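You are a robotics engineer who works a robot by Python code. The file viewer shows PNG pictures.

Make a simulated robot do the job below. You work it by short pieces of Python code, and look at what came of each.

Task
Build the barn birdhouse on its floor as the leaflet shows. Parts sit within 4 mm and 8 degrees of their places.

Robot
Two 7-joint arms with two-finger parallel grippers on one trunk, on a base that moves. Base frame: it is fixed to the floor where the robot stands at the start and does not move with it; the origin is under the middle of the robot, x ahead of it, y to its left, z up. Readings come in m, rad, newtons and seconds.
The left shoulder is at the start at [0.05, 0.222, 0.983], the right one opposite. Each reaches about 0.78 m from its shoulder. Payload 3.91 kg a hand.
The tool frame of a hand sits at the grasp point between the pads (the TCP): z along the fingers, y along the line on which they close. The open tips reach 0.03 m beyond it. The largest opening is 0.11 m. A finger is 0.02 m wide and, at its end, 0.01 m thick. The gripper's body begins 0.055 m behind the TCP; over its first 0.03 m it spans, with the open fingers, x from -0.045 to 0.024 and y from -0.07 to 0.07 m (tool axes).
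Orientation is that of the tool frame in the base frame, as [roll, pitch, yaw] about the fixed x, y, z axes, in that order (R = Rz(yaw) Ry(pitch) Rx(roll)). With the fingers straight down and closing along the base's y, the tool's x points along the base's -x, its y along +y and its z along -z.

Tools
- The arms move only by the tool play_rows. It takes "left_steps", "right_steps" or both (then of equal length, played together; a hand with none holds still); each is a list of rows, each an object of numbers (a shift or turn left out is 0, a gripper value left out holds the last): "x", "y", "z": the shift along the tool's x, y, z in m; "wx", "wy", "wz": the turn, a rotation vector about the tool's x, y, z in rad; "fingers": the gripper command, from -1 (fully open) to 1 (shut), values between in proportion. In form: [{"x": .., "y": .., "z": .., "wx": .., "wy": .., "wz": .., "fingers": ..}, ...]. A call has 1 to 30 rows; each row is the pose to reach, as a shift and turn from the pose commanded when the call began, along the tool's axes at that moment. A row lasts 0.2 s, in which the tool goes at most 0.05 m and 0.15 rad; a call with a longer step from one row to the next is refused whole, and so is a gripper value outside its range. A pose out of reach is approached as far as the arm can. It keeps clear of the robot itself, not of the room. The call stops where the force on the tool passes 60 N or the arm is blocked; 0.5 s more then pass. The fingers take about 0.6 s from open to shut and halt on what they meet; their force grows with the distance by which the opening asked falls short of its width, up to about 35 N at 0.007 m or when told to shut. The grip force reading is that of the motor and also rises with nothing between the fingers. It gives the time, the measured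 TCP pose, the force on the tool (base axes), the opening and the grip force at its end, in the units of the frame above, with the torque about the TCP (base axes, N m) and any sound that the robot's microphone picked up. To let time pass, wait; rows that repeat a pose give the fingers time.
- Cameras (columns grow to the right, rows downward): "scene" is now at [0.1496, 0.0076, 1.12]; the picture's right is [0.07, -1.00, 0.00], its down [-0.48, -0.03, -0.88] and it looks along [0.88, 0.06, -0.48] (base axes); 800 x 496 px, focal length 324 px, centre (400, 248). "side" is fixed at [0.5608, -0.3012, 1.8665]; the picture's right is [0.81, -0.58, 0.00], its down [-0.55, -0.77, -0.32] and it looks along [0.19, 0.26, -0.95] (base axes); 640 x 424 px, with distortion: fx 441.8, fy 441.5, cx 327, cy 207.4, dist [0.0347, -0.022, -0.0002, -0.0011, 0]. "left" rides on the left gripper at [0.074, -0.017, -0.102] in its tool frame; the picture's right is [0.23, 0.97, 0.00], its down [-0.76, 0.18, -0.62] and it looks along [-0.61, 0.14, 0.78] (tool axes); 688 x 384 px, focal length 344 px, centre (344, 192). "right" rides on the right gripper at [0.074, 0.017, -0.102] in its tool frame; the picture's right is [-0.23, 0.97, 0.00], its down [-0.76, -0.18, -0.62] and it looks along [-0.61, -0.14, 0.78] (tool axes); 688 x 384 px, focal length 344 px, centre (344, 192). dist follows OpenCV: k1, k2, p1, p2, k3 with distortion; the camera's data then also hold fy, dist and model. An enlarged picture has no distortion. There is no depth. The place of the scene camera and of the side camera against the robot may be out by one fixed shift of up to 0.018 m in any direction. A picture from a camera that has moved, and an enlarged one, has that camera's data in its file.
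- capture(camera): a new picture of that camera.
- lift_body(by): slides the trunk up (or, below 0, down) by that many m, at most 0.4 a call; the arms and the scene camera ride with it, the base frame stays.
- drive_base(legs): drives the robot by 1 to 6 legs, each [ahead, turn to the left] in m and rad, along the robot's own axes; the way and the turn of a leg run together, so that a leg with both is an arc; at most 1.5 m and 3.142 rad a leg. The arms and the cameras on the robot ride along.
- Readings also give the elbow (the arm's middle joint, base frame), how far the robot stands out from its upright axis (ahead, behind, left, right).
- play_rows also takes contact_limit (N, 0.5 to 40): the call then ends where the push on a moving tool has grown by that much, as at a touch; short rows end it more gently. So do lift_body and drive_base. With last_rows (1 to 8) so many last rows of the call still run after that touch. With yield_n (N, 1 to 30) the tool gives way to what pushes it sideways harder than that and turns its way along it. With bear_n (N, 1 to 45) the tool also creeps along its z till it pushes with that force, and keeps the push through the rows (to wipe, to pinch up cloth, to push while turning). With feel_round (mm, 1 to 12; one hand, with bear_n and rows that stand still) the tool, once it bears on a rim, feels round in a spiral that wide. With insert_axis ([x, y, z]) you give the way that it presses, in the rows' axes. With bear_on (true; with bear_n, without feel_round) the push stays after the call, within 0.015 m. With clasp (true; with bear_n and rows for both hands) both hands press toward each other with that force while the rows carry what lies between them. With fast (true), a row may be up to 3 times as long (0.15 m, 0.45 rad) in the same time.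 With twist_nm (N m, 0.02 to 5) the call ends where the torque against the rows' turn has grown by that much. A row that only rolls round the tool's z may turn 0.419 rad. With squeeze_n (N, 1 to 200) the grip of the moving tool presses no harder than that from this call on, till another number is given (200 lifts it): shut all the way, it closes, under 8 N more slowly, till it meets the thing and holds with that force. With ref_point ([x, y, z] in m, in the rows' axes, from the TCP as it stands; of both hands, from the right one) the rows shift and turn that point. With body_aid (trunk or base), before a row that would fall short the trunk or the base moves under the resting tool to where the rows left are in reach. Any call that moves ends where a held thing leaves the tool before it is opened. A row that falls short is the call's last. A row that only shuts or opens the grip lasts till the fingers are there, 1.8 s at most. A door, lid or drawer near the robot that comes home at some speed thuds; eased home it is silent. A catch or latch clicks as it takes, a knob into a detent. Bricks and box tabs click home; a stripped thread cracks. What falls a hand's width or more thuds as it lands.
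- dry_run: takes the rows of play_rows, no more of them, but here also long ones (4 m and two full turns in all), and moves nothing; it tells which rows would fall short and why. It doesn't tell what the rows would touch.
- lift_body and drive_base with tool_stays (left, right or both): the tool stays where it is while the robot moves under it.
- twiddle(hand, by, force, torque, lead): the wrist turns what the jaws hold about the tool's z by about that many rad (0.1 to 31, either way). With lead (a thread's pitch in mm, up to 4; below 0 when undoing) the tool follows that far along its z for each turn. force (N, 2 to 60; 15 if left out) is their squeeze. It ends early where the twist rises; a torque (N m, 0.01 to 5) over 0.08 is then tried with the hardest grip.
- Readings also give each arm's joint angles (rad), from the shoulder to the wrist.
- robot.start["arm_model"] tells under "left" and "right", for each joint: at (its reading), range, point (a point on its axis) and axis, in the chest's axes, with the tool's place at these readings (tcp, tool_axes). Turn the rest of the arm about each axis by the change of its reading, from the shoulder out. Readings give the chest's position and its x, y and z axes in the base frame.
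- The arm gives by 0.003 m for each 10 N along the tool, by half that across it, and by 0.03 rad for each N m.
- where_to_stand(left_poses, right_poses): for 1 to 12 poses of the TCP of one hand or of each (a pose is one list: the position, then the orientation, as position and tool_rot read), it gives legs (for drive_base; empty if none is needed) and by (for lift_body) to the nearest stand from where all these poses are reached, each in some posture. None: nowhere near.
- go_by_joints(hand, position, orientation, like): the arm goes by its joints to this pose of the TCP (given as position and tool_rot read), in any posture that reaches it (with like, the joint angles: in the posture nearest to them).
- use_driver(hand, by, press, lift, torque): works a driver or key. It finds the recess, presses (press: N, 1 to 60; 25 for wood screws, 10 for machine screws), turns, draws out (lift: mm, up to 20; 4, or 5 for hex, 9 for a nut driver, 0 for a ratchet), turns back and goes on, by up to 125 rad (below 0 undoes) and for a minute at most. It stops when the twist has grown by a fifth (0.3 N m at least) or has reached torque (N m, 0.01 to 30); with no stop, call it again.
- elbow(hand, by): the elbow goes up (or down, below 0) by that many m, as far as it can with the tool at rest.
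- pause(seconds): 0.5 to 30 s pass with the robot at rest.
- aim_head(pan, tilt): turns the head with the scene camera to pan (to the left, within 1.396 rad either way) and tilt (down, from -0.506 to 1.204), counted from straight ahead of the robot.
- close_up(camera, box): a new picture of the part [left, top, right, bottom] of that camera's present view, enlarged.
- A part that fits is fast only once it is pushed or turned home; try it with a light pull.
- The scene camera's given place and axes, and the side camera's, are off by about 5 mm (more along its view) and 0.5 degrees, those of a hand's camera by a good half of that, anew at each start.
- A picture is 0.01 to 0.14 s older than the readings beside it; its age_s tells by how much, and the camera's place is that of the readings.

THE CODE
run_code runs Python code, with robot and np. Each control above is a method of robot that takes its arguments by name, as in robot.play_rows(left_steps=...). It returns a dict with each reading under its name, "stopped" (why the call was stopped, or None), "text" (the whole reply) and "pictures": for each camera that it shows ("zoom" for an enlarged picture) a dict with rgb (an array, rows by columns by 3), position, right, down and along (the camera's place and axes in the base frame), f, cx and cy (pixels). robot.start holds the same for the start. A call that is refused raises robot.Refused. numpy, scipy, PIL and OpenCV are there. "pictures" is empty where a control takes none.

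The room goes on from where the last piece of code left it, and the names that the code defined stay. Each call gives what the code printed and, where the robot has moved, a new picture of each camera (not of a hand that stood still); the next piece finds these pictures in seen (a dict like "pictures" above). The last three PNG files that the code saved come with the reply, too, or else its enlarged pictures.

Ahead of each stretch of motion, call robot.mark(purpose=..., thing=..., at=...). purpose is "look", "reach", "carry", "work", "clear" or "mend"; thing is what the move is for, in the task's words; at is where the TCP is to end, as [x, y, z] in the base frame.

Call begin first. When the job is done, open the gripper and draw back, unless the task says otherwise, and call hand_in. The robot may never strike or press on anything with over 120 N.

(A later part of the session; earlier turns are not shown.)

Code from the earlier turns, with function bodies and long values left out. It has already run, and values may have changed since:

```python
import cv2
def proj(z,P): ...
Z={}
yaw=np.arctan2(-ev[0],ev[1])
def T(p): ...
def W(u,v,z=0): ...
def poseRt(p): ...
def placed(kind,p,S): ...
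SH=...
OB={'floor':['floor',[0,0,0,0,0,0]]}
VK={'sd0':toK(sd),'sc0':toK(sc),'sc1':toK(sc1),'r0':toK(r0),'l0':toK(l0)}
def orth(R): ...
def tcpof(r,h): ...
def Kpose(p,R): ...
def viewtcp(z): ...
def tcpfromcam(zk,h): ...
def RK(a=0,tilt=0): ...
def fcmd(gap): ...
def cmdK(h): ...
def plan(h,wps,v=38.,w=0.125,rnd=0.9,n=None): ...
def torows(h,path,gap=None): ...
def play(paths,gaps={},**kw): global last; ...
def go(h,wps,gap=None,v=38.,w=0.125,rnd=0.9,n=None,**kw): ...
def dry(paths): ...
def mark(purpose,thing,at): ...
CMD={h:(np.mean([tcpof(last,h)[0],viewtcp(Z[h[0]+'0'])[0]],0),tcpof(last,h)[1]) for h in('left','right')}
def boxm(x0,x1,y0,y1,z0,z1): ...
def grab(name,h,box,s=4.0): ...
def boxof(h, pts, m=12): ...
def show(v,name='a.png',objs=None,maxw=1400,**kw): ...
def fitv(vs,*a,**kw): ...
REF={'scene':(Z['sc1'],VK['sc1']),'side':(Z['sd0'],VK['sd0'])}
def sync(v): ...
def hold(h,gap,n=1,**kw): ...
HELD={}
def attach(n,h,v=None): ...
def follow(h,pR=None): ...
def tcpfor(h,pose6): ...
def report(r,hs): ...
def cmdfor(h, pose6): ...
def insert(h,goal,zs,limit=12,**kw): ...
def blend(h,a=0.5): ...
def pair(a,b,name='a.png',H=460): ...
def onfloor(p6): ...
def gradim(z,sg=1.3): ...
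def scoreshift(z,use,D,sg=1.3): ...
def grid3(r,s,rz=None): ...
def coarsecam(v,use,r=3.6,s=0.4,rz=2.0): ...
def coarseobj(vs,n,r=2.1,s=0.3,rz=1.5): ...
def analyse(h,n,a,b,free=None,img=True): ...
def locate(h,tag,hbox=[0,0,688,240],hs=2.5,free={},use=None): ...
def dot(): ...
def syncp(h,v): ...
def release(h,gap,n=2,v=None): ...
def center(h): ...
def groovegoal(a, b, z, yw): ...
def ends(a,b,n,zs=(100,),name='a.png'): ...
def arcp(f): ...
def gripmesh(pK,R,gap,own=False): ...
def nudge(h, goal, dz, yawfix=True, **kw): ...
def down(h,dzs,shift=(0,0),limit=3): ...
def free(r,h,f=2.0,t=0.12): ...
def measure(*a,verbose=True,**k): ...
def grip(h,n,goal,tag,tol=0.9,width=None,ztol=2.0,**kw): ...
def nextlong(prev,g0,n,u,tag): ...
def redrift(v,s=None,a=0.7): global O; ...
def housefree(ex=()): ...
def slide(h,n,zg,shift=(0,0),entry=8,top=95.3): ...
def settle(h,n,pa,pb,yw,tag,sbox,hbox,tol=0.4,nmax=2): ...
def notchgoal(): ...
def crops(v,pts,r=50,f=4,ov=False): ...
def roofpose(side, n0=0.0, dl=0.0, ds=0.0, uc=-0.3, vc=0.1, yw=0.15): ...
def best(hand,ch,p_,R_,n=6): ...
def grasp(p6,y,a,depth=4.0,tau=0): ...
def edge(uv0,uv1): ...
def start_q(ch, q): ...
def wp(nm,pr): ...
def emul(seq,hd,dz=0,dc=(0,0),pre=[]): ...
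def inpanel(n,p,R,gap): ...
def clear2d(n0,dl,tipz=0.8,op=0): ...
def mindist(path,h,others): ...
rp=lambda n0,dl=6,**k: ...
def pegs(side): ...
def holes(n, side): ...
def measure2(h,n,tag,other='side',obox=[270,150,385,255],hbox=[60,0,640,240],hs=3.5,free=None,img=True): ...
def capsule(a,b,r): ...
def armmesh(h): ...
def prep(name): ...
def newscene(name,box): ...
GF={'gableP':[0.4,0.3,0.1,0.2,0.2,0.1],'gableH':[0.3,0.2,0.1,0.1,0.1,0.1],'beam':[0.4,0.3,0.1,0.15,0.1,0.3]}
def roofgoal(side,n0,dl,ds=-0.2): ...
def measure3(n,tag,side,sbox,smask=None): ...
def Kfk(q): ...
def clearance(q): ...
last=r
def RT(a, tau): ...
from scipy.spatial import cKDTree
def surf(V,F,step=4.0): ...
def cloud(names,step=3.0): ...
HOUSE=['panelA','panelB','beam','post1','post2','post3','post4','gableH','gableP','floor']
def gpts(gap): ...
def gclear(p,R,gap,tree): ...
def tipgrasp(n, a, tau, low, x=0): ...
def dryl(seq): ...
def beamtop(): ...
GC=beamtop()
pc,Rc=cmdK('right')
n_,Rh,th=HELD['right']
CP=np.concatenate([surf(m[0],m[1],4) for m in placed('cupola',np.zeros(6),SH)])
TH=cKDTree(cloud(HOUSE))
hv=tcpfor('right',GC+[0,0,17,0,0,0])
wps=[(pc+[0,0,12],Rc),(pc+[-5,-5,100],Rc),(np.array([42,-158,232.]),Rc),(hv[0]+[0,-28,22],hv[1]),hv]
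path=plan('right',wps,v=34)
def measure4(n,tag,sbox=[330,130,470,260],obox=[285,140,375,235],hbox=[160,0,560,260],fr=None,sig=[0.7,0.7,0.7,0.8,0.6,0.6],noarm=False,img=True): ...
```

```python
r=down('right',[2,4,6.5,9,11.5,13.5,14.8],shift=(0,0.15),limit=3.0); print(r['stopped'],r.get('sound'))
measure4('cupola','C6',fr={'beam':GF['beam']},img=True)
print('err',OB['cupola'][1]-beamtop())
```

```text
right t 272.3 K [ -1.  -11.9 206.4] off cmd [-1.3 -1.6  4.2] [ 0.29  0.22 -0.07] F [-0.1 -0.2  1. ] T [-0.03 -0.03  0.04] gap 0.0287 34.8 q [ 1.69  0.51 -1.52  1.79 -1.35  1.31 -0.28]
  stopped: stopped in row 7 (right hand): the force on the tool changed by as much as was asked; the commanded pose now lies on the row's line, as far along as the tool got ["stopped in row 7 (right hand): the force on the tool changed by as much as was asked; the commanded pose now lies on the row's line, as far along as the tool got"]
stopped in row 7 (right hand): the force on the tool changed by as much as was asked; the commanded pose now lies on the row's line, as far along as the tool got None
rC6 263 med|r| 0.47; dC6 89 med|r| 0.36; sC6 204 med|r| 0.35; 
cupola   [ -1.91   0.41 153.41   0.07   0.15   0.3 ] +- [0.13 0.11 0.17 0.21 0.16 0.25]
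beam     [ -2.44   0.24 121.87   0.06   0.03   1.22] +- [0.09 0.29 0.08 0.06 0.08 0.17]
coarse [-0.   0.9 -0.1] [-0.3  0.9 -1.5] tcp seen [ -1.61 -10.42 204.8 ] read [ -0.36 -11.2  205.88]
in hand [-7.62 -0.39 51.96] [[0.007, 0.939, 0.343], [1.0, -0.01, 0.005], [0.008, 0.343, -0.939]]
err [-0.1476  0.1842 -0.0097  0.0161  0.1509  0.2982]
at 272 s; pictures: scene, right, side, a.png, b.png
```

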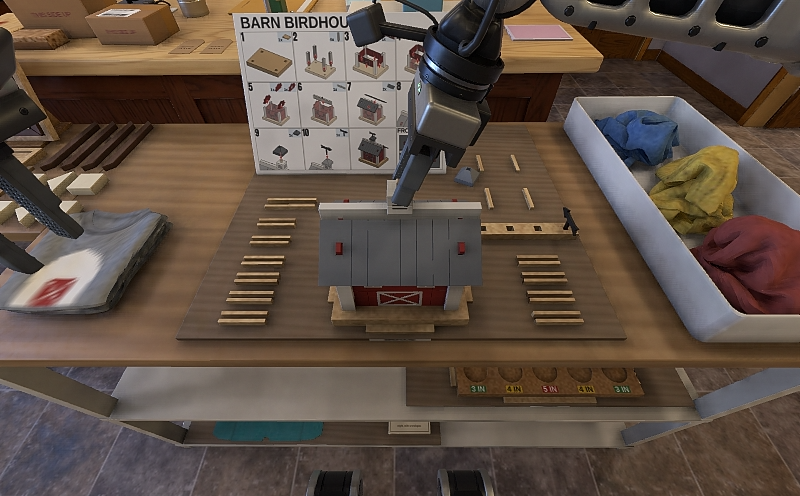

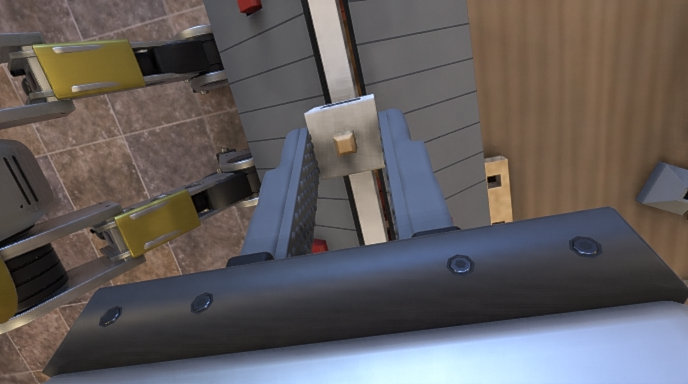

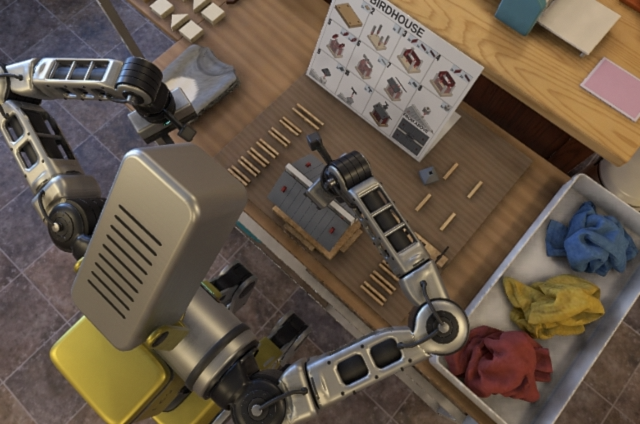

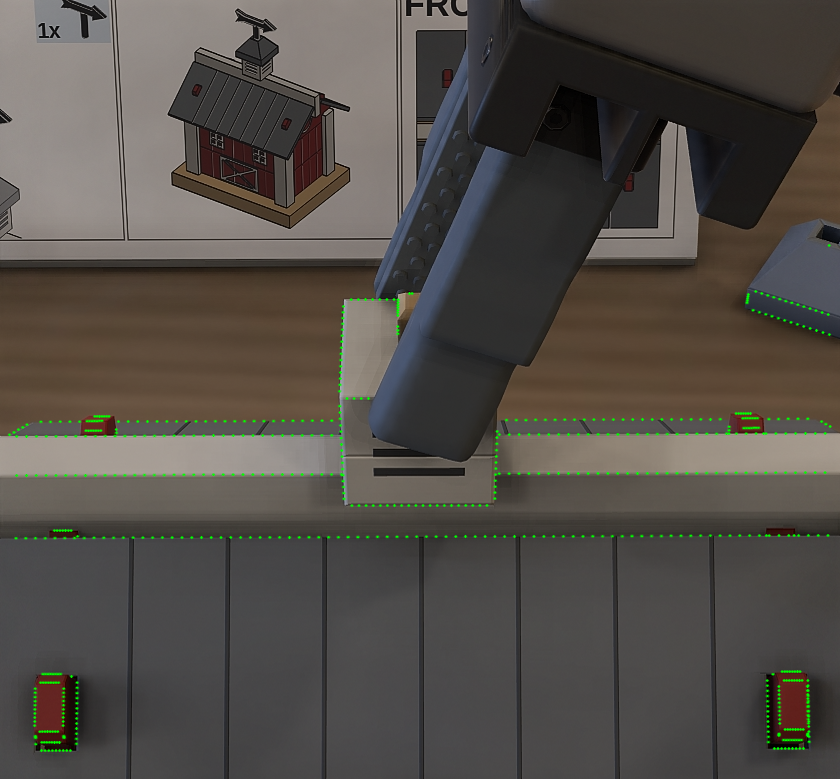

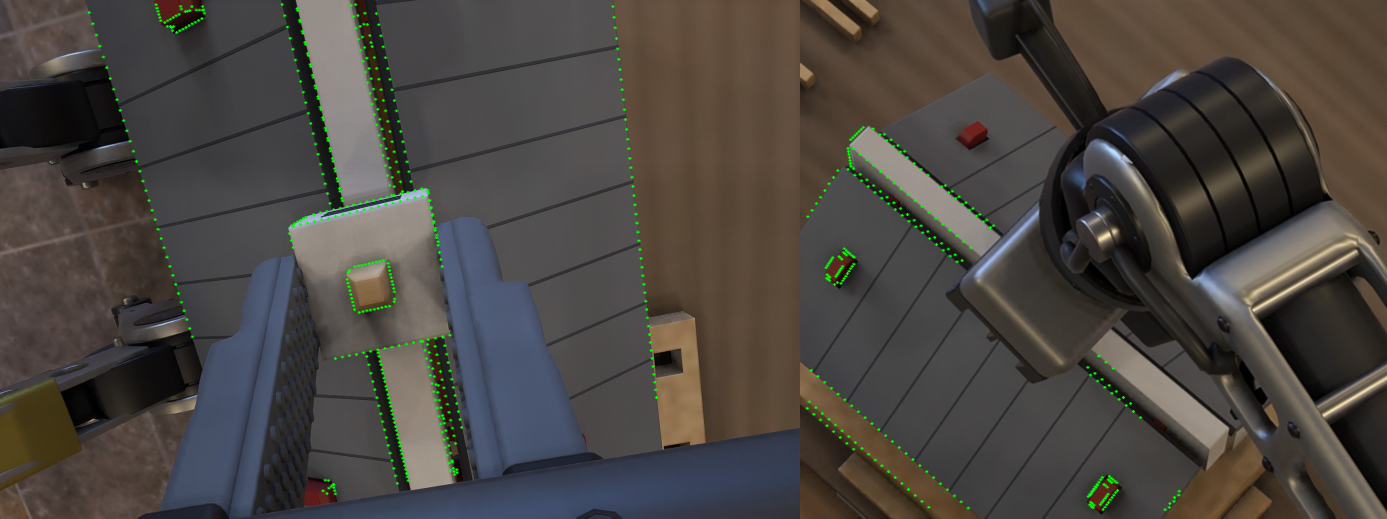

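```python
OB['beam'][1][[0,5]]=[-2.0,0.3]
pc,Rc=cmdK('right')
TH=cKDTree(cloud(HOUSE+['cupola']))
def cuptop():
    Rb,tb=poseRt(OB['cupola'][1]); return np.r_[tb+Rb@[0,0,SH['ch']],OB['cupola'][1][3],0,0]
for tau in(-25,-28,-30,-33):
    g=tipgrasp('cap',0,tau,0.5); d=np.array([1,0.12,0])
    seq=[(pc+[0,-12,45],Rc),(np.array([130,-110,230.]),RT(-55,-8)),(g[0]+[-25,10,90],g[1]),g]
    Rp=RT(-90,tau); pp=cuptop()[:3]+[0,0,0.5+9.6*np.sin(np.radians(-tau))]-31*Rp[:,2]
    print(tau,np.round(g[0]),'house',round(gclear(*g,52,TH)),'low',np.round((gpts(52)@g[1].T+g[0])[:,2].min(),1))
    print('   ',dryl(seq+[(g[0]+[-25,10,90],g[1]),(np.array([130,-60,250.]),RT(-55,tau)),(pp+[0,0,30],Rp),(pp,Rp)])[:120])
    print('   +20',dryl(seq+[(g[0]+20*d,g[1])])[:120])
```

```text
-25 [ 264. -138.   12.] house 36 low -20.0
    right hand would fall short: row 4 (row 4: the arm is stretched; short by 0.009 m and 0.0 rad; another posture of the ar
   +20 right hand would fall short: row 4, 5 (row 4: the arm is stretched; short by 0.009 m and 0.0 rad; no clear posture reach
-28 [ 263. -138.   12.] house 33 low -20.1
    every row is in reach
   +20 right hand would fall short: row 5 (row 5: the arm is stretched; short by 0.019 m and 0.0 rad; the last pose is in reach
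-30 [ 262. -137.   12.] house 32 low -20.2
    every row is in reach
   +20 right hand would fall short: row 5 (row 5: the arm is stretched; short by 0.015 m and 0.0 rad; the last pose is in reach
-33 [ 261. -137.   11.] house 33 low -20.2
    every row is in reach
   +20 right hand would fall short: row 5 (row 5: the arm is stretched; short by 0.009 m and 0.0 rad; the last pose is in reach
at 272 s; pictures: scene, side
```

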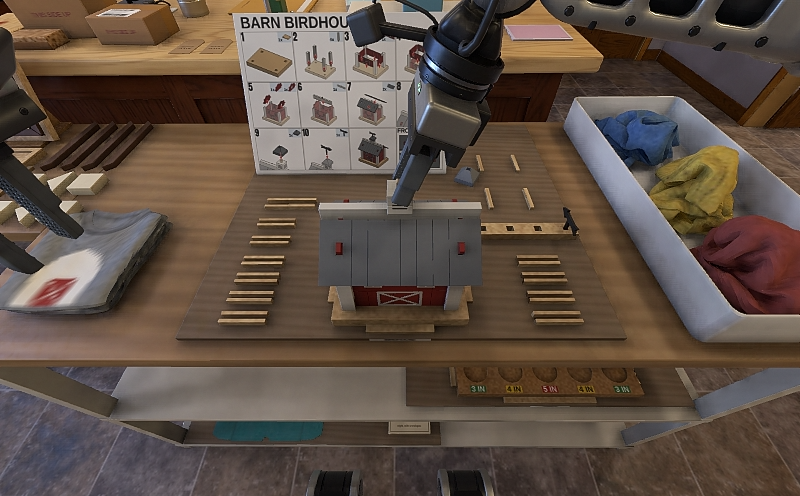

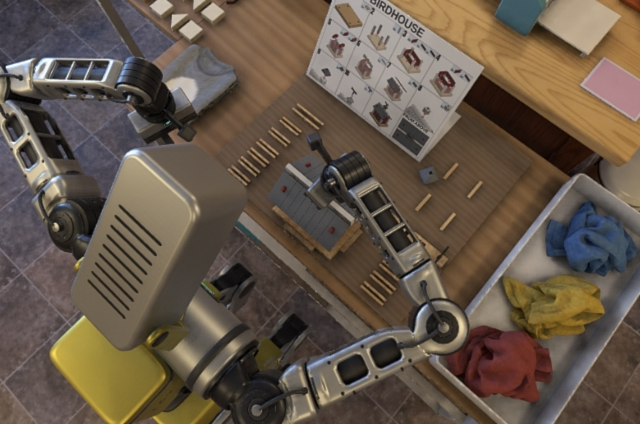

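```python
gK0=tipgrasp('cap',0,0,0.5); gK9=tipgrasp('cap',-90,0,0.5)
ct=cuptop()[:3]; d=np.array([1,0.12,0])
gV=(np.array([109.8,-300,40.]),RK(0)); pV=(ct+[0,0,75],RK(-90))
for hd in(20,26,32):
  for nm,g in(('a0',gK0),):
    seq=[(np.array([180,-150,230.]),RT(-55,0)),(g[0]+[0,0,90],g[1]),g,(g[0]+25*d,g[1])]
    print(hd,nm,dryl(emul(seq,hd,pre=[(pc+[0,-12,60],Rc)]))[:110])
    seq=seq[:3]+[(g[0]+[-20,0,200],g[1]),(ct+[0,0,60],RK(-90)),(ct+[0,0,31],RK(-90)),(ct+[0,-20,90],RK(-90)),(gV[0]+[0,0,150],RK(0)),gV,(gV[0]+[0,0,230],RK(0)),(pV[0]+[0,0,40],pV[1]),pV]
    print('    ',dryl(emul(seq,hd,pre=[(pc+[0,-12,60],Rc)]))[:200])
for dz in(-60,-100):
  for tau in(-25,-30):
    g=tipgrasp('cap',0,tau,0.5); seq=[(np.array([130,-110,230.]),RT(-55,-8)),(g[0]+[-25,10,90],g[1]),g,(g[0]+30*d,g[1])]
    print(dz,tau,dryl(emul(seq,0,dz,pre=[(pc+[0,-12,60],Rc)]))[:110])
```

```text
20 a0 right hand would fall short: row 5 (row 5: the arm is stretched; short by 0.022 m and 0.0 rad; no clear postur
     every row is in reach
26 a0 every row is in reach
     every row is in reach
32 a0 every row is in reach
     every row is in reach
-60 -25 right hand would fall short: row 5 (row 5: the arm is stretched; short by 0.024 m and 0.0 rad; no clear postur
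-60 -30 right hand would fall short: row 5 (row 5: the arm is stretched; short by 0.012 m and 0.0 rad; no clear postur
-100 -25 right hand would fall short: row 5 (row 5: the arm is stretched; short by 0.02 m and 0.0 rad; no clear posture
-100 -30 right hand would fall short: row 5 (row 5: the arm is stretched; short by 0.008 m and 0.0 rad; no clear postur
at 272 s; pictures: scene, side
```

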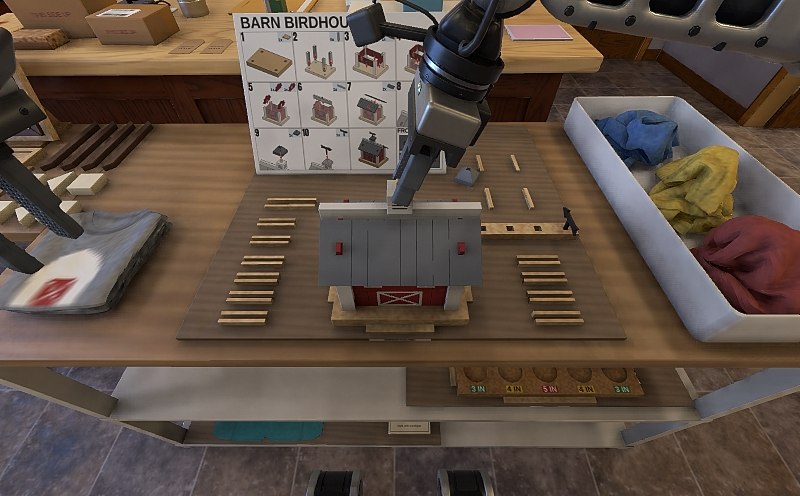

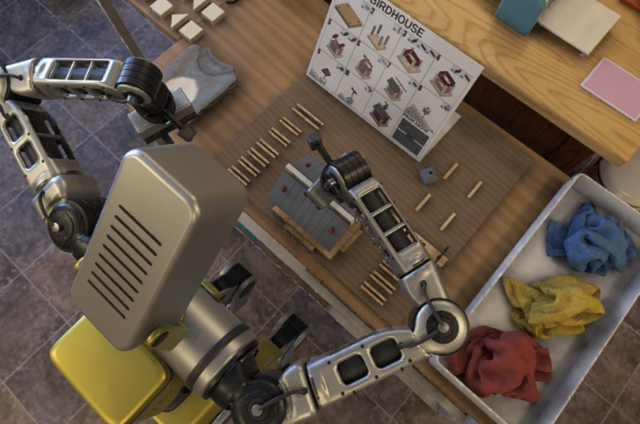

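```python
mark('clear','cupola',pc+[0,-15,50])
CMD['right']=(W(*(pc+[0,0,1.0])),CMD['right'][1]) if False else CMD['right']
pc,Rc=cmdK('right')
r=play({'right':[(pc+[0,0.3,0.6],Rc)]*2},{'right':44}); HELD.pop('right',None)
pc,Rc=cmdK('right')
wps=[(pc+[0,-5,18],Rc),(pc+[0,-22,48],Rc),(np.array([75,-110,245.]),RT(-70,8)),(np.array([175,-145,185.]),RT(-35,0))]
path=plan('right',wps,v=34); n=len(path); gaps=[44]*3+[54]*(n-3)
print([round(gclear(p_,R_,g_,TH)) for (p_,R_),g_ in zip(path,gaps)],dryl(path)[:100])
```

```text
right t 273.1 K [ -0.9 -11.2 204.8] off cmd [ 0.1  0.4 -2.2] [0. 0. 0.] F [-0.1 -0.8 -0.2] T [-0.03 -0.03  0.02] gap 0.0434 0.0 q [ 1.69  0.51 -1.53  1.79 -1.35  1.31 -0.28]
[9, 36, 48, 64, 67, 71, 81, 91, 99, 108, 113] every row is in reach
at 273 s; pictures: scene, right, side
```

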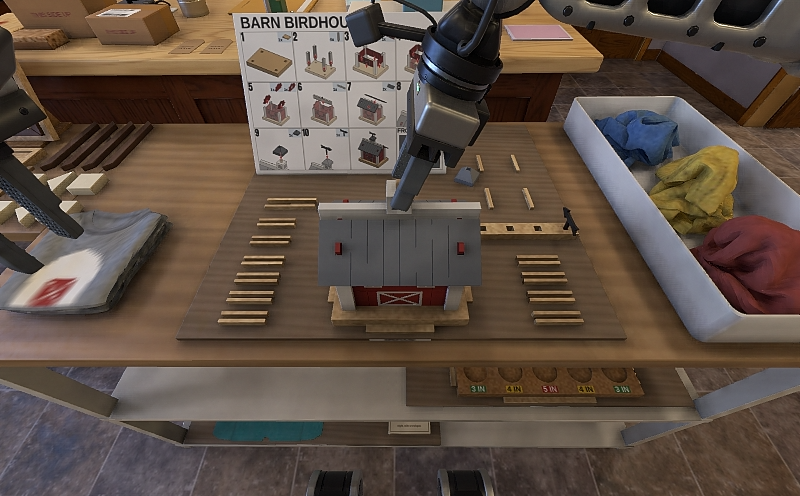

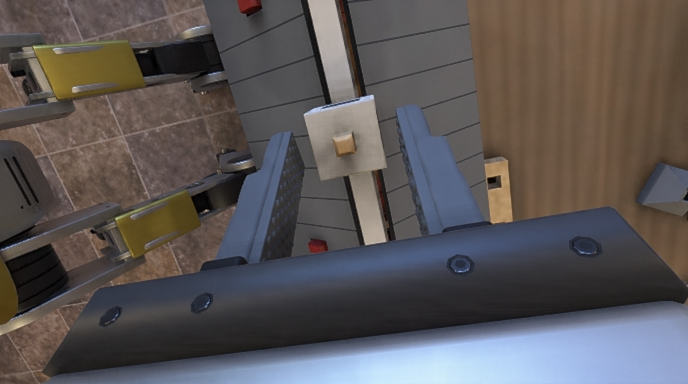

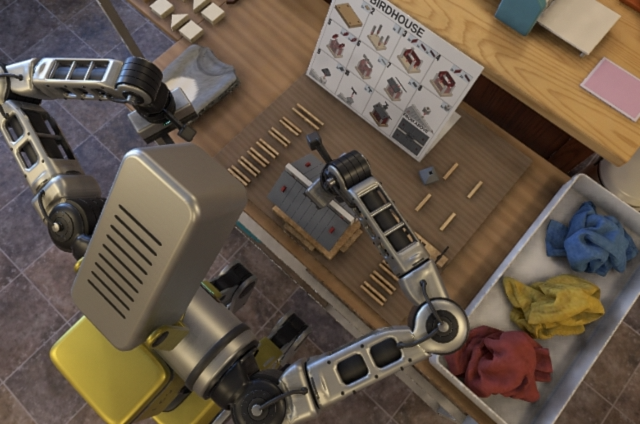

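```python
mark('reach','cap',gK0[0])
wps[-1]=(np.array([160,-145,185.]),RT(-35,0)); path=plan('right',wps,v=34); n=len(path); gaps=[44]*3+[54]*(n-3)
r=play({'right':path},{'right':gaps})
grab('sK0','scene',[300,165,500,340],6.0); grab('dK0','side',[262,140,385,265],6.0)
TOP=['gableP','gableH','beam','panelA','panelB','cupola']
st=[k_ for k_ in OB if k_ not in TOP]
print(coarsecam('sK0',st,1.5,0.3,0.5)); fitv(['sK0'],rads=(5,4,3),camsig=(1,1.5),use=st)
FT={'gableP':[0.4,0.6,0.1,0.2,0.2,0.6],'gableH':[0.4,0.6,0.1,0.2,0.2,0.6],'beam':[0.5,0.8,0.1,0.15,0.1,0.3],'panelA':[0.5,0.8,0.3,0.3,0.2,0.3],'panelB':[0.5,0.8,0.3,0.3,0.2,0.3],'cupola':[0.5,0.8,0.3,0.8,0.4,0.4]}
fitv(['sK0','dK0'],FT,freecam=['sK0'],rads=(6,5,4,3,2),camsig=(1,1.5))
pair('sK0','dK0',H=700)
```

```text
right t 275.8 K [ 160.6 -142.3  184.8] off cmd [ 0.6  2.7 -0.2] [-0.28  0.06  0.26] F [-0.7 -0.3  0. ] T [-0.02  0.    0.01] gap 0.0537 0.1 q [ 1.67  0.34 -1.59  0.98 -1.5   1.64 -1.88]
[-0.  -0.  -0.4]
sK0 212 med|r| 0.32; 
sK0 499 med|r| 0.30; dK0 353 med|r| 0.22; 
gableP   [-1.65 75.02 83.5  89.8  -0.19 -0.09] +- [0.24 0.2  0.1  0.15 0.19 0.24]
gableH   [ -1.37 -75.16  83.39  90.14  -0.    -0.06] +- [0.23 0.2  0.1  0.15 0.19 0.23]
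beam     [ -2.02   0.03 121.86   0.04   0.06   0.28] +- [0.18 0.18 0.09 0.09 0.08 0.27]
panelA   [-43.6   -0.09 113.11   0.05   0.05 -35.02] +- [0.12 0.09 0.17 0.07 0.14 0.24]
panelB   [  39.9    -0.36  113.28 -179.88    0.03   35.02] +- [0.16 0.15 0.23 0.15 0.09 0.16]
cupola   [ -2.09   0.27 153.5    0.09   0.14   0.23] +- [0.2  0.16 0.19 0.38 0.28 0.28]
at 276 s; pictures: scene, right, side, a.png
```

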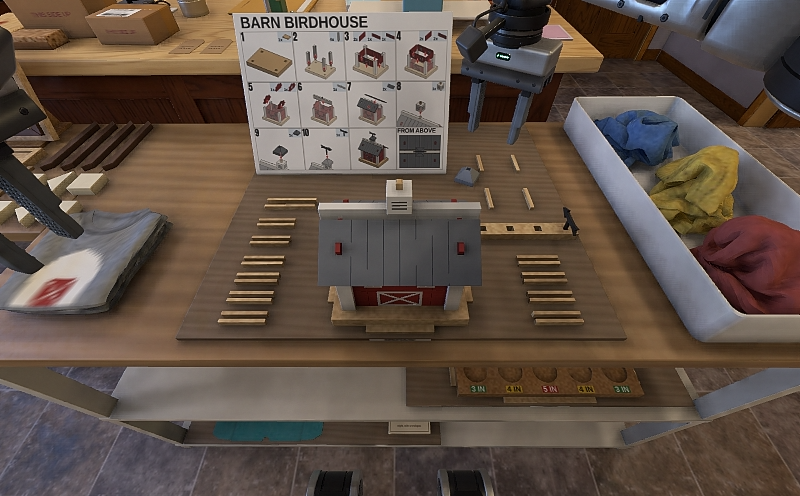

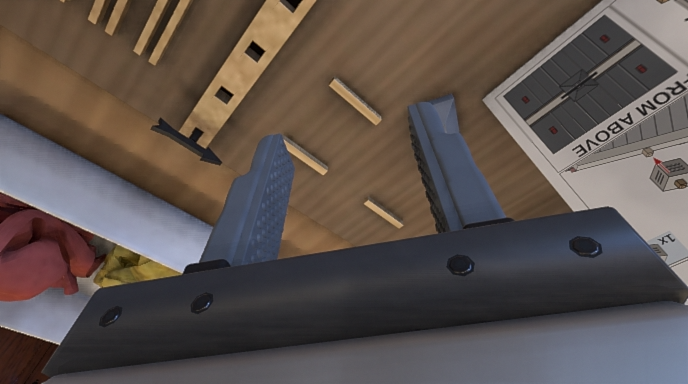

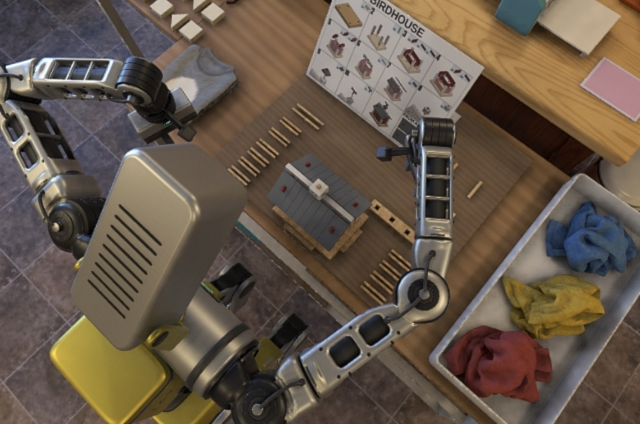

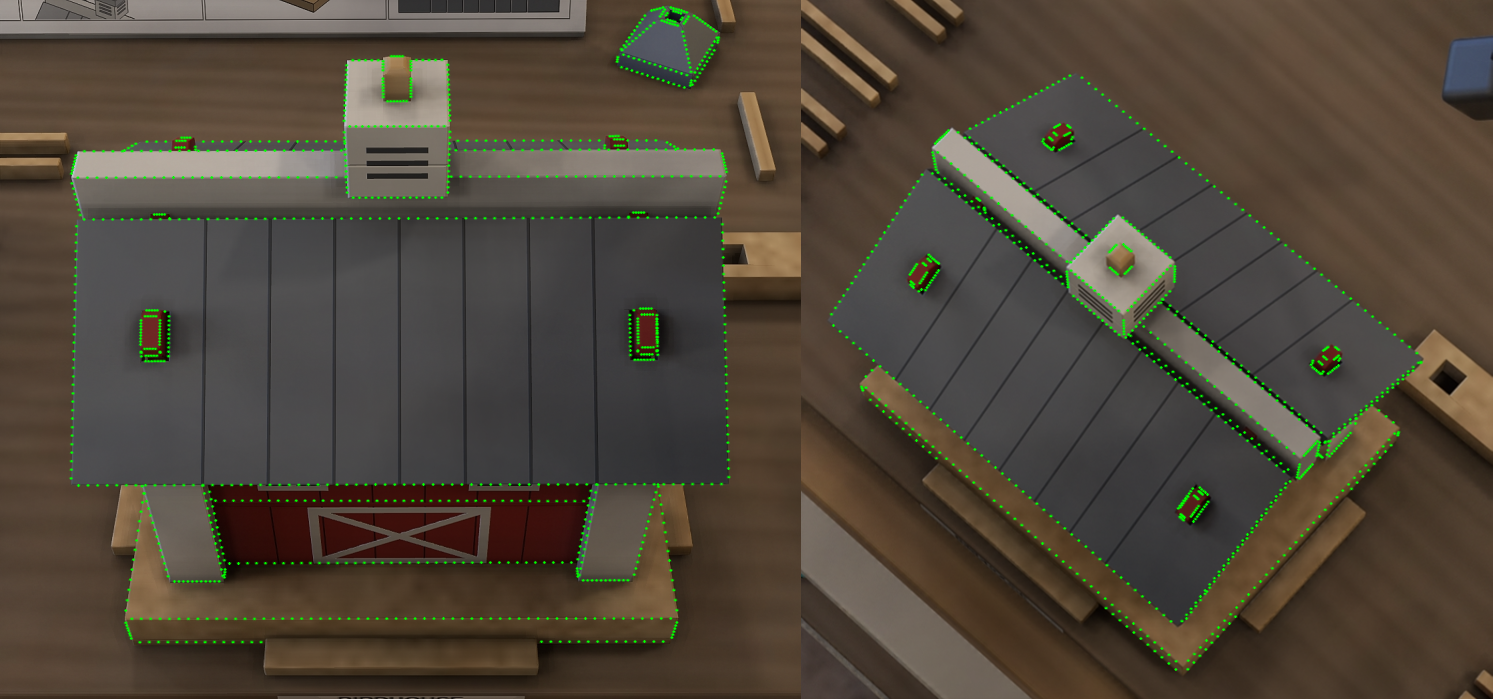

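```python
grab('rV0','right',[100,70,290,210],5.0); grab('sV0','scene',[520,180,610,260],6.0); grab('dV0','side',[410,225,470,285],6.0)
r=robot.drive_base(legs=[[0,float(np.radians(26))]],tool_stays='right'); last=r; print(r['text'][:900])
for h_ in('left','right'): CMD[h_]=tcpof(last,h_)
HD=np.degrees(r['robot x, y, heading'][2]-yaw); cen=np.r_[T(np.r_[r['robot x, y, heading'][:2],0])[:2],0]
print(HD,cen,cmdK('right')[0]); dot()
```

```text
t: 280.2
left_position: [0.4, 0.2985, 1.0267]
left_tool_rot: [-3.136, -0.006, -1.151]
left_force: [0.0, -0.4, -0.4]
left_ft_torque: [0.0, -0.02, -0.02]
left_finger_gap: 0.0262
left_finger_force: 0.0
left_joint angles: [2.072, 1.323, -1.597, 2.318, -1.161, 1.81, -0.777]
left_elbow: [0.1319, 0.3826, 1.1373]
right_position: [0.9432, -0.1126, 0.9526]
right_tool_rot: [-3.137, 0.001, 2.745]
right_force: [-0.1, 0.5, -0.1]
right_ft_torque: [-0.01, -0.02, 0.03]
right_finger_gap: 0.0537
right_finger_force: 0.0
right_joint angles: [1.702, 1.155, -1.588, 1.585, -1.517, 1.679, -1.641]
right_elbow: [0.7982, -0.3609, 1.1103]
trunk travel left (down, up): [-0.336, 0.146]
robot x, y, heading: [0.3479, -0.0958, 0.669]
stands out: [0.516, 0.293, 0.567, 0.545]
chest position: [0.3481, -0.0943, 1.094]
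chest axes: [[0.7827, 0.6224, 0.0], [-0.6224, 0.7827, 0.0], [0.0, 0.0, 1.0]]
head pan, tilt: [0.0, 0.869]
26.145854903500425 [-418.1   -2.     0. ] [ 160.2429 -144.076   185.034 ]
at 280 s; pictures: scene, left, side, a.png
```

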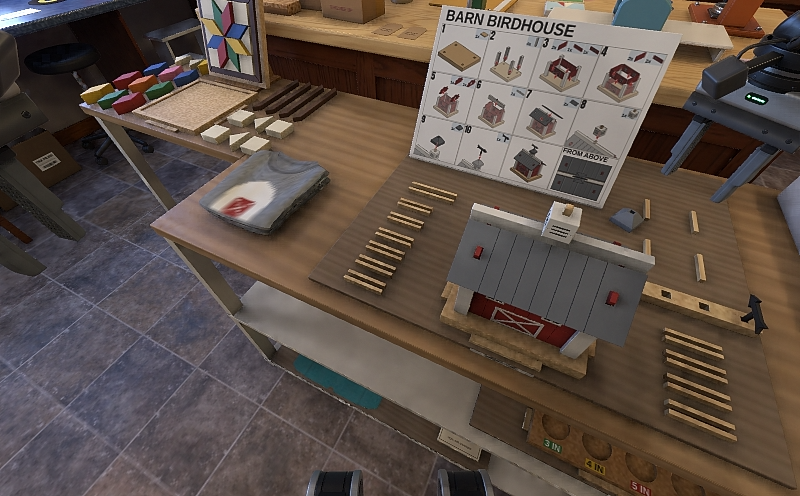

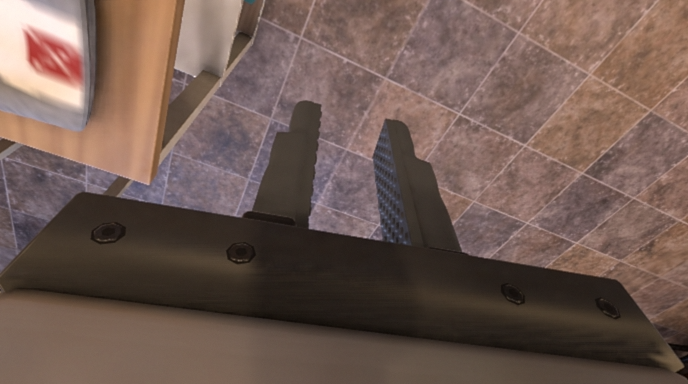

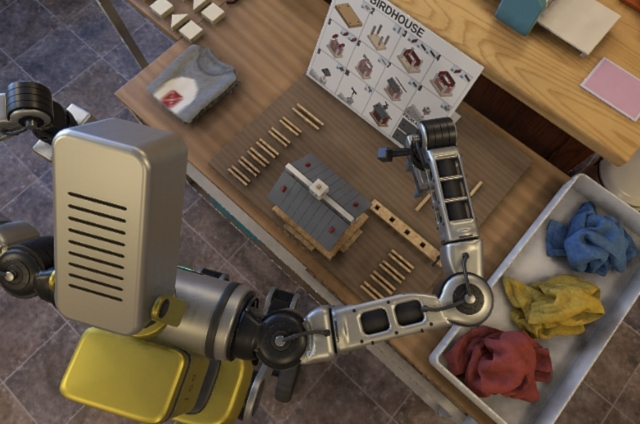

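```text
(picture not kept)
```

```python
newscene('sK1',[430,185,670,385])
print(coarsecam('sK1',None,4.2,0.6,2.0)); print(coarsecam('sK1',None,1.2,0.3,0.6))
fitv(['sK1'],rads=(8,6,4,3),camsig=(2,4)); REF['scene']=(Z['sK1'],VK['sK1']); print(VK['sK1']['position'])
show('sK1','b.png')
gK=tipgrasp('cap',0,0,0.7)
pc,Rc=cmdK('right')
wps=[(gK[0]+[-12,0,85],gK[1]),(gK[0]+[0,0,22],gK[1])]
path=plan('right',wps,v=34); print(dryl(path)[:100],gK[0])
```

```text
mount corr [ 3.7174  9.8147 -8.2223]
[ 0.6  0.6 -0.4]
[-0.   0.3  0.3]
sK1 596 med|r| 0.42; 
[-309.7547   48.9865  425.9228]
every row is in reach [ 275.6787 -144.669    11.2078]
at 280 s; pictures: scene, side, b.png
```

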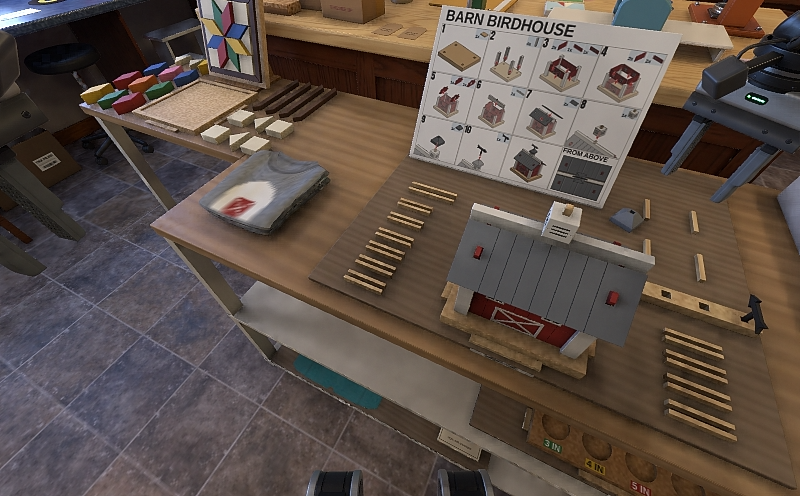

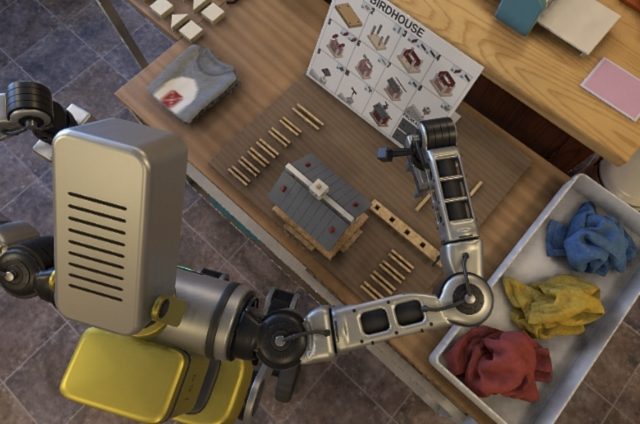

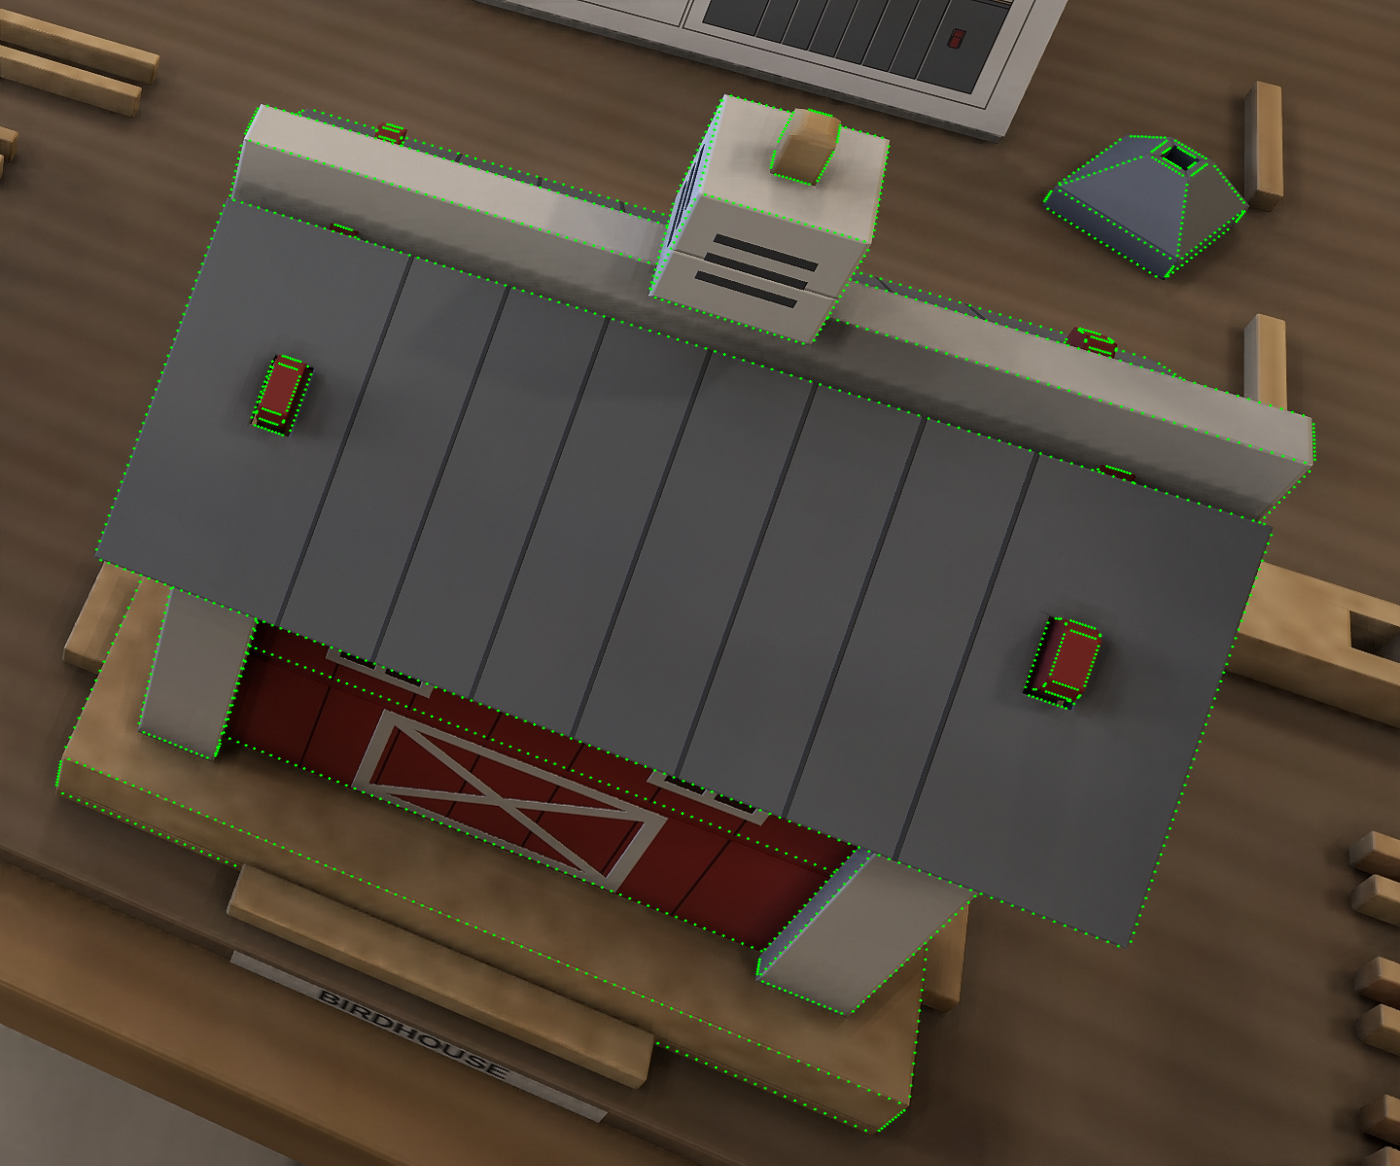

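```python
LF=np.array([[289+0.577*(z+15),v,z] for v in np.arange(-103,318,4.) for z in np.arange(-15,240,4.)]); TL=cKDTree(LF)
# check the leaflet's place in the side and head pictures
pts=np.array([[289,-100,-15],[289+0.577*100,-100,85],[289+0.577*200,-100,185],[289,0,-15]],float)
z=robot.capture(camera='scene')['pictures']['scene']
print(np.round(proj(VK['sK1'],pts)))
for tau in(0,-10,-15,-20):
    g=tipgrasp('cap',0,tau,0.7); print(tau,np.round(g[0]),'leaflet',round(gclear(*g,54,TL),1),'house',round(gclear(*g,54,TH),1))
tau=-16; gK=tipgrasp('cap',0,tau,0.7)
wps=[(gK[0]+[-18,5,85],gK[1]),(gK[0]+[0,0,20],gK[1])]
path=plan('right',wps,v=34); print([round(gclear(p_,R_,54,TL)) for p_,R_ in path])
Rp=RT(-90,tau); pp=cuptop()[:3]+[0,0,0.7+9.6*np.sin(np.radians(-tau))]-31*Rp[:,2]
print(dryl(path+[gK,(gK[0]+[-20,0,200],gK[1]),(pp+[0,0,30],Rp),(pp,Rp)]))
```

```text
[[1031.  142.]
 [1197. -214.]
 [1388. -626.]
 [ 717.   57.]]
0 [ 276. -145.   11.] leaflet 2.4 house 94.9
-10 [ 271. -142.   12.] leaflet 4.0 house 73.0
-15 [ 269. -141.   13.] leaflet 4.7 house 60.5
-20 [ 266. -140.   13.] leaflet 4.8 house 47.2
[157, 126, 92, 59, 33, 15, 9]
every row is in reach
at 280 s; pictures: scene, side
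```

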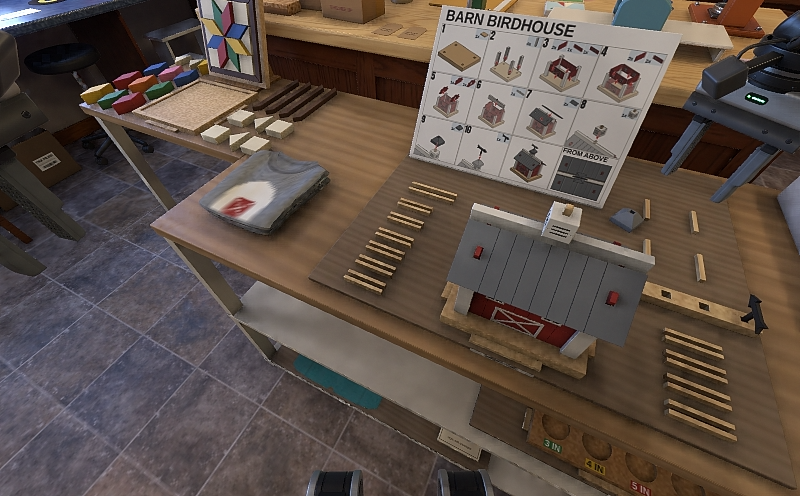

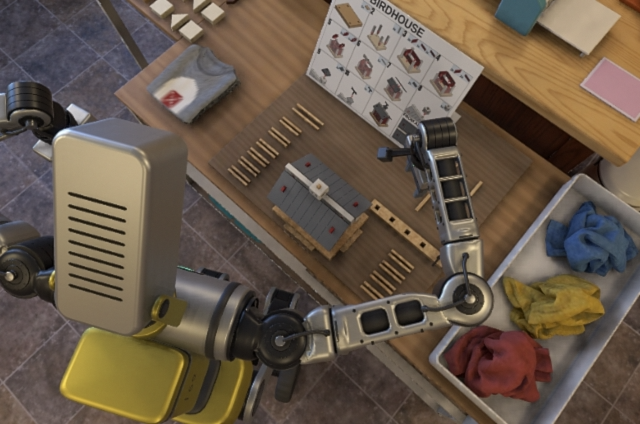

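```python
wps=[(gK[0]+[-18,0,90],gK[1]),(gK[0]+[-1,-1,22],gK[1])]
path=plan('right',wps,v=34); print([round(gclear(p_,R_,50,TL)) for p_,R_ in path])
r=play({'right':path},{'right':50})
grab('rK2','right',[120,0,600,260],3.5); grab('sK2','scene',[560,150,700,270],6.0); 
print(coarsecam('rK2',['cap'],4.2,0.4,2.4)); prep('rK2')
fitv(['rK2'],rads=(6,5,4,3),camsig=(0.4,1.5),use=['cap'])
p,R=tcpfromcam(VK['rK2'],'right'); print('tcp seen',p,'cmd',cmdK('right')[0],'goal',gK[0], 'rot err',np.degrees(cv2.Rodrigues(orth(R@gK[1].T))[0].ravel()))
pair('rK2','sK2',H=560)
```

```text
[159, 127, 94, 61, 36, 19, 13]
right t 282.0 K [ 269.3 -142.2   34.7] off cmd [ 2.1 -0.6  0.1] [-0.12  0.08 -0.31] F [-0.1  0.4 -0.2] T [0.01 0.02 0.02] gap 0.0497 0.0 q [ 1.41  0.89 -1.69  1.15 -1.84  1.23 -1.83]
[-1.4 -0.6 -1.2]
rK2 125 med|r| 0.49; 
tcp seen [ 267.6255 -142.4297   33.7753] cmd [ 267.1825 -141.5678   34.6531] goal [ 268.1825 -140.5678   12.6531] rot err [-0.0621  0.0571 -0.3037]
at 282 s; pictures: scene, right, side, a.png
```

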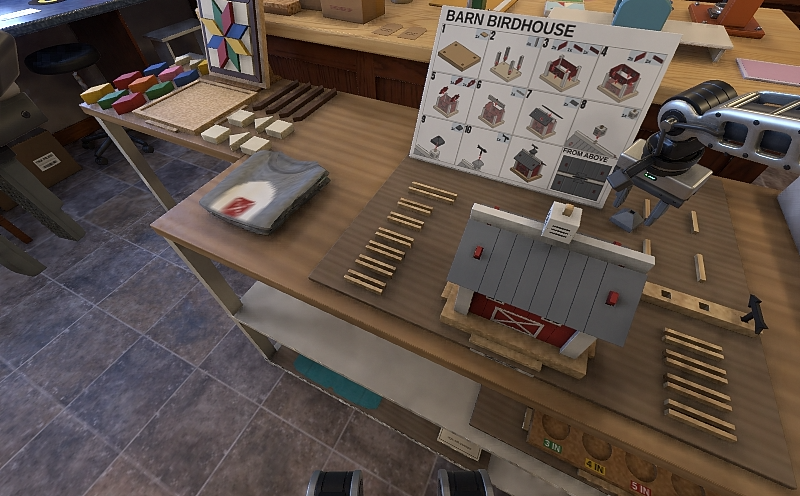

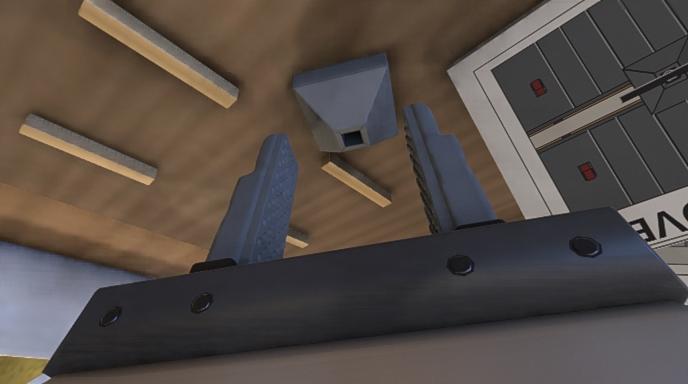

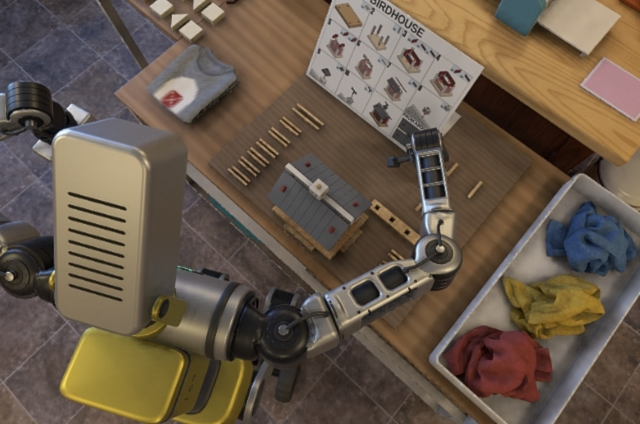

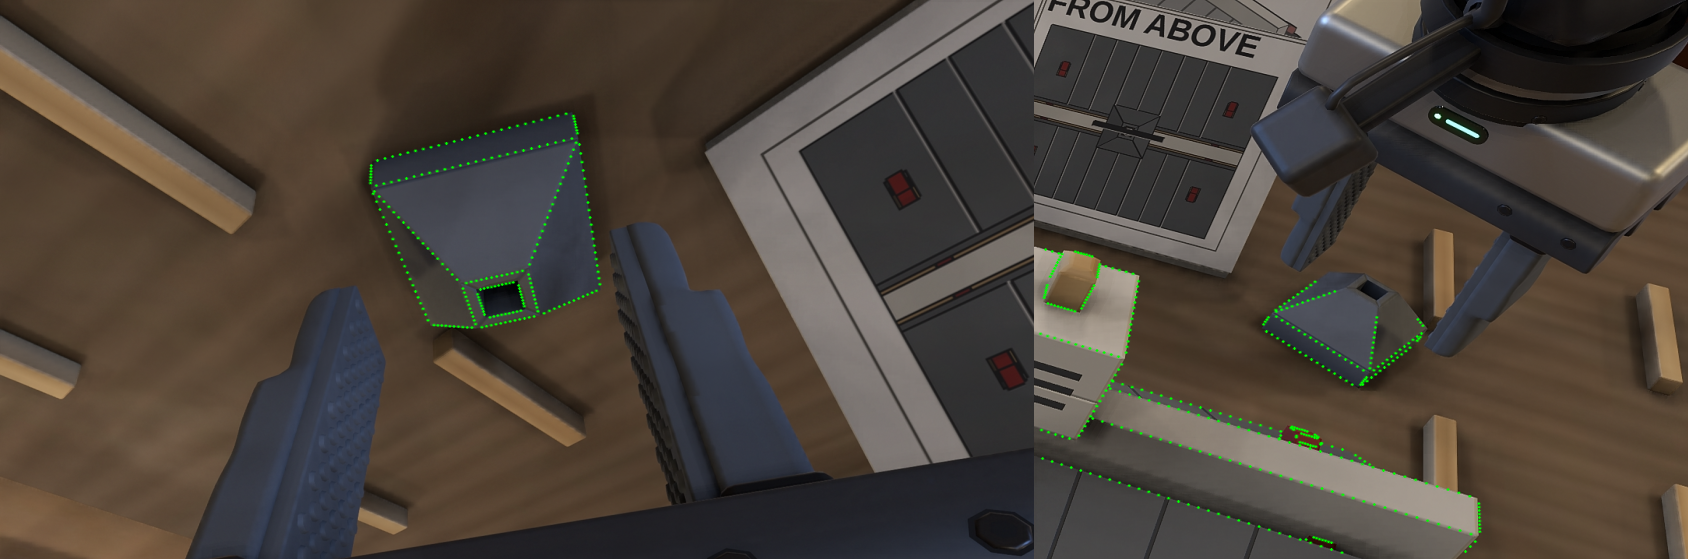

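```python
pc,Rc=cmdK('right'); e=gK[0]+[0,0,0.6]-p
r=play({'right':[(pc+[e[0],e[1],-9],Rc),(pc+e+[0,0,4],Rc),(pc+e,Rc)]})
grab('rK3','right',[120,0,600,260],3.5); print(coarsecam('rK3',['cap'],4.2,0.4,2.4)); prep('rK3')
fitv(['rK3'],rads=(6,5,4,3),camsig=(0.4,1.5),use=['cap'])
p,R=tcpfromcam(VK['rK3'],'right'); print('tcp seen',p,'err tool',(gK[0]-p)@R,'dz',gK[0][2]-p[2]); show('rK3')
```

```text
right t 282.8 K [ 267.7 -140.4   14.2] off cmd [ 0.  -0.7  0.1] [-0.02  0.03 -0.28] F [0.3 0.  0. ] T [-0.01  0.   -0.01] gap 0.0497 0.1 q [ 1.37  0.87 -1.7   1.12 -1.85  1.19 -1.82]
[-1.4 -0.2 -1.2]
rK3 131 med|r| 0.65; 
tcp seen [ 267.4693 -139.9855   13.008 ] err tool [-0.7732 -0.1634  0.591 ] dz -0.354944991966633
at 283 s; pictures: scene, right, side, a.png
```

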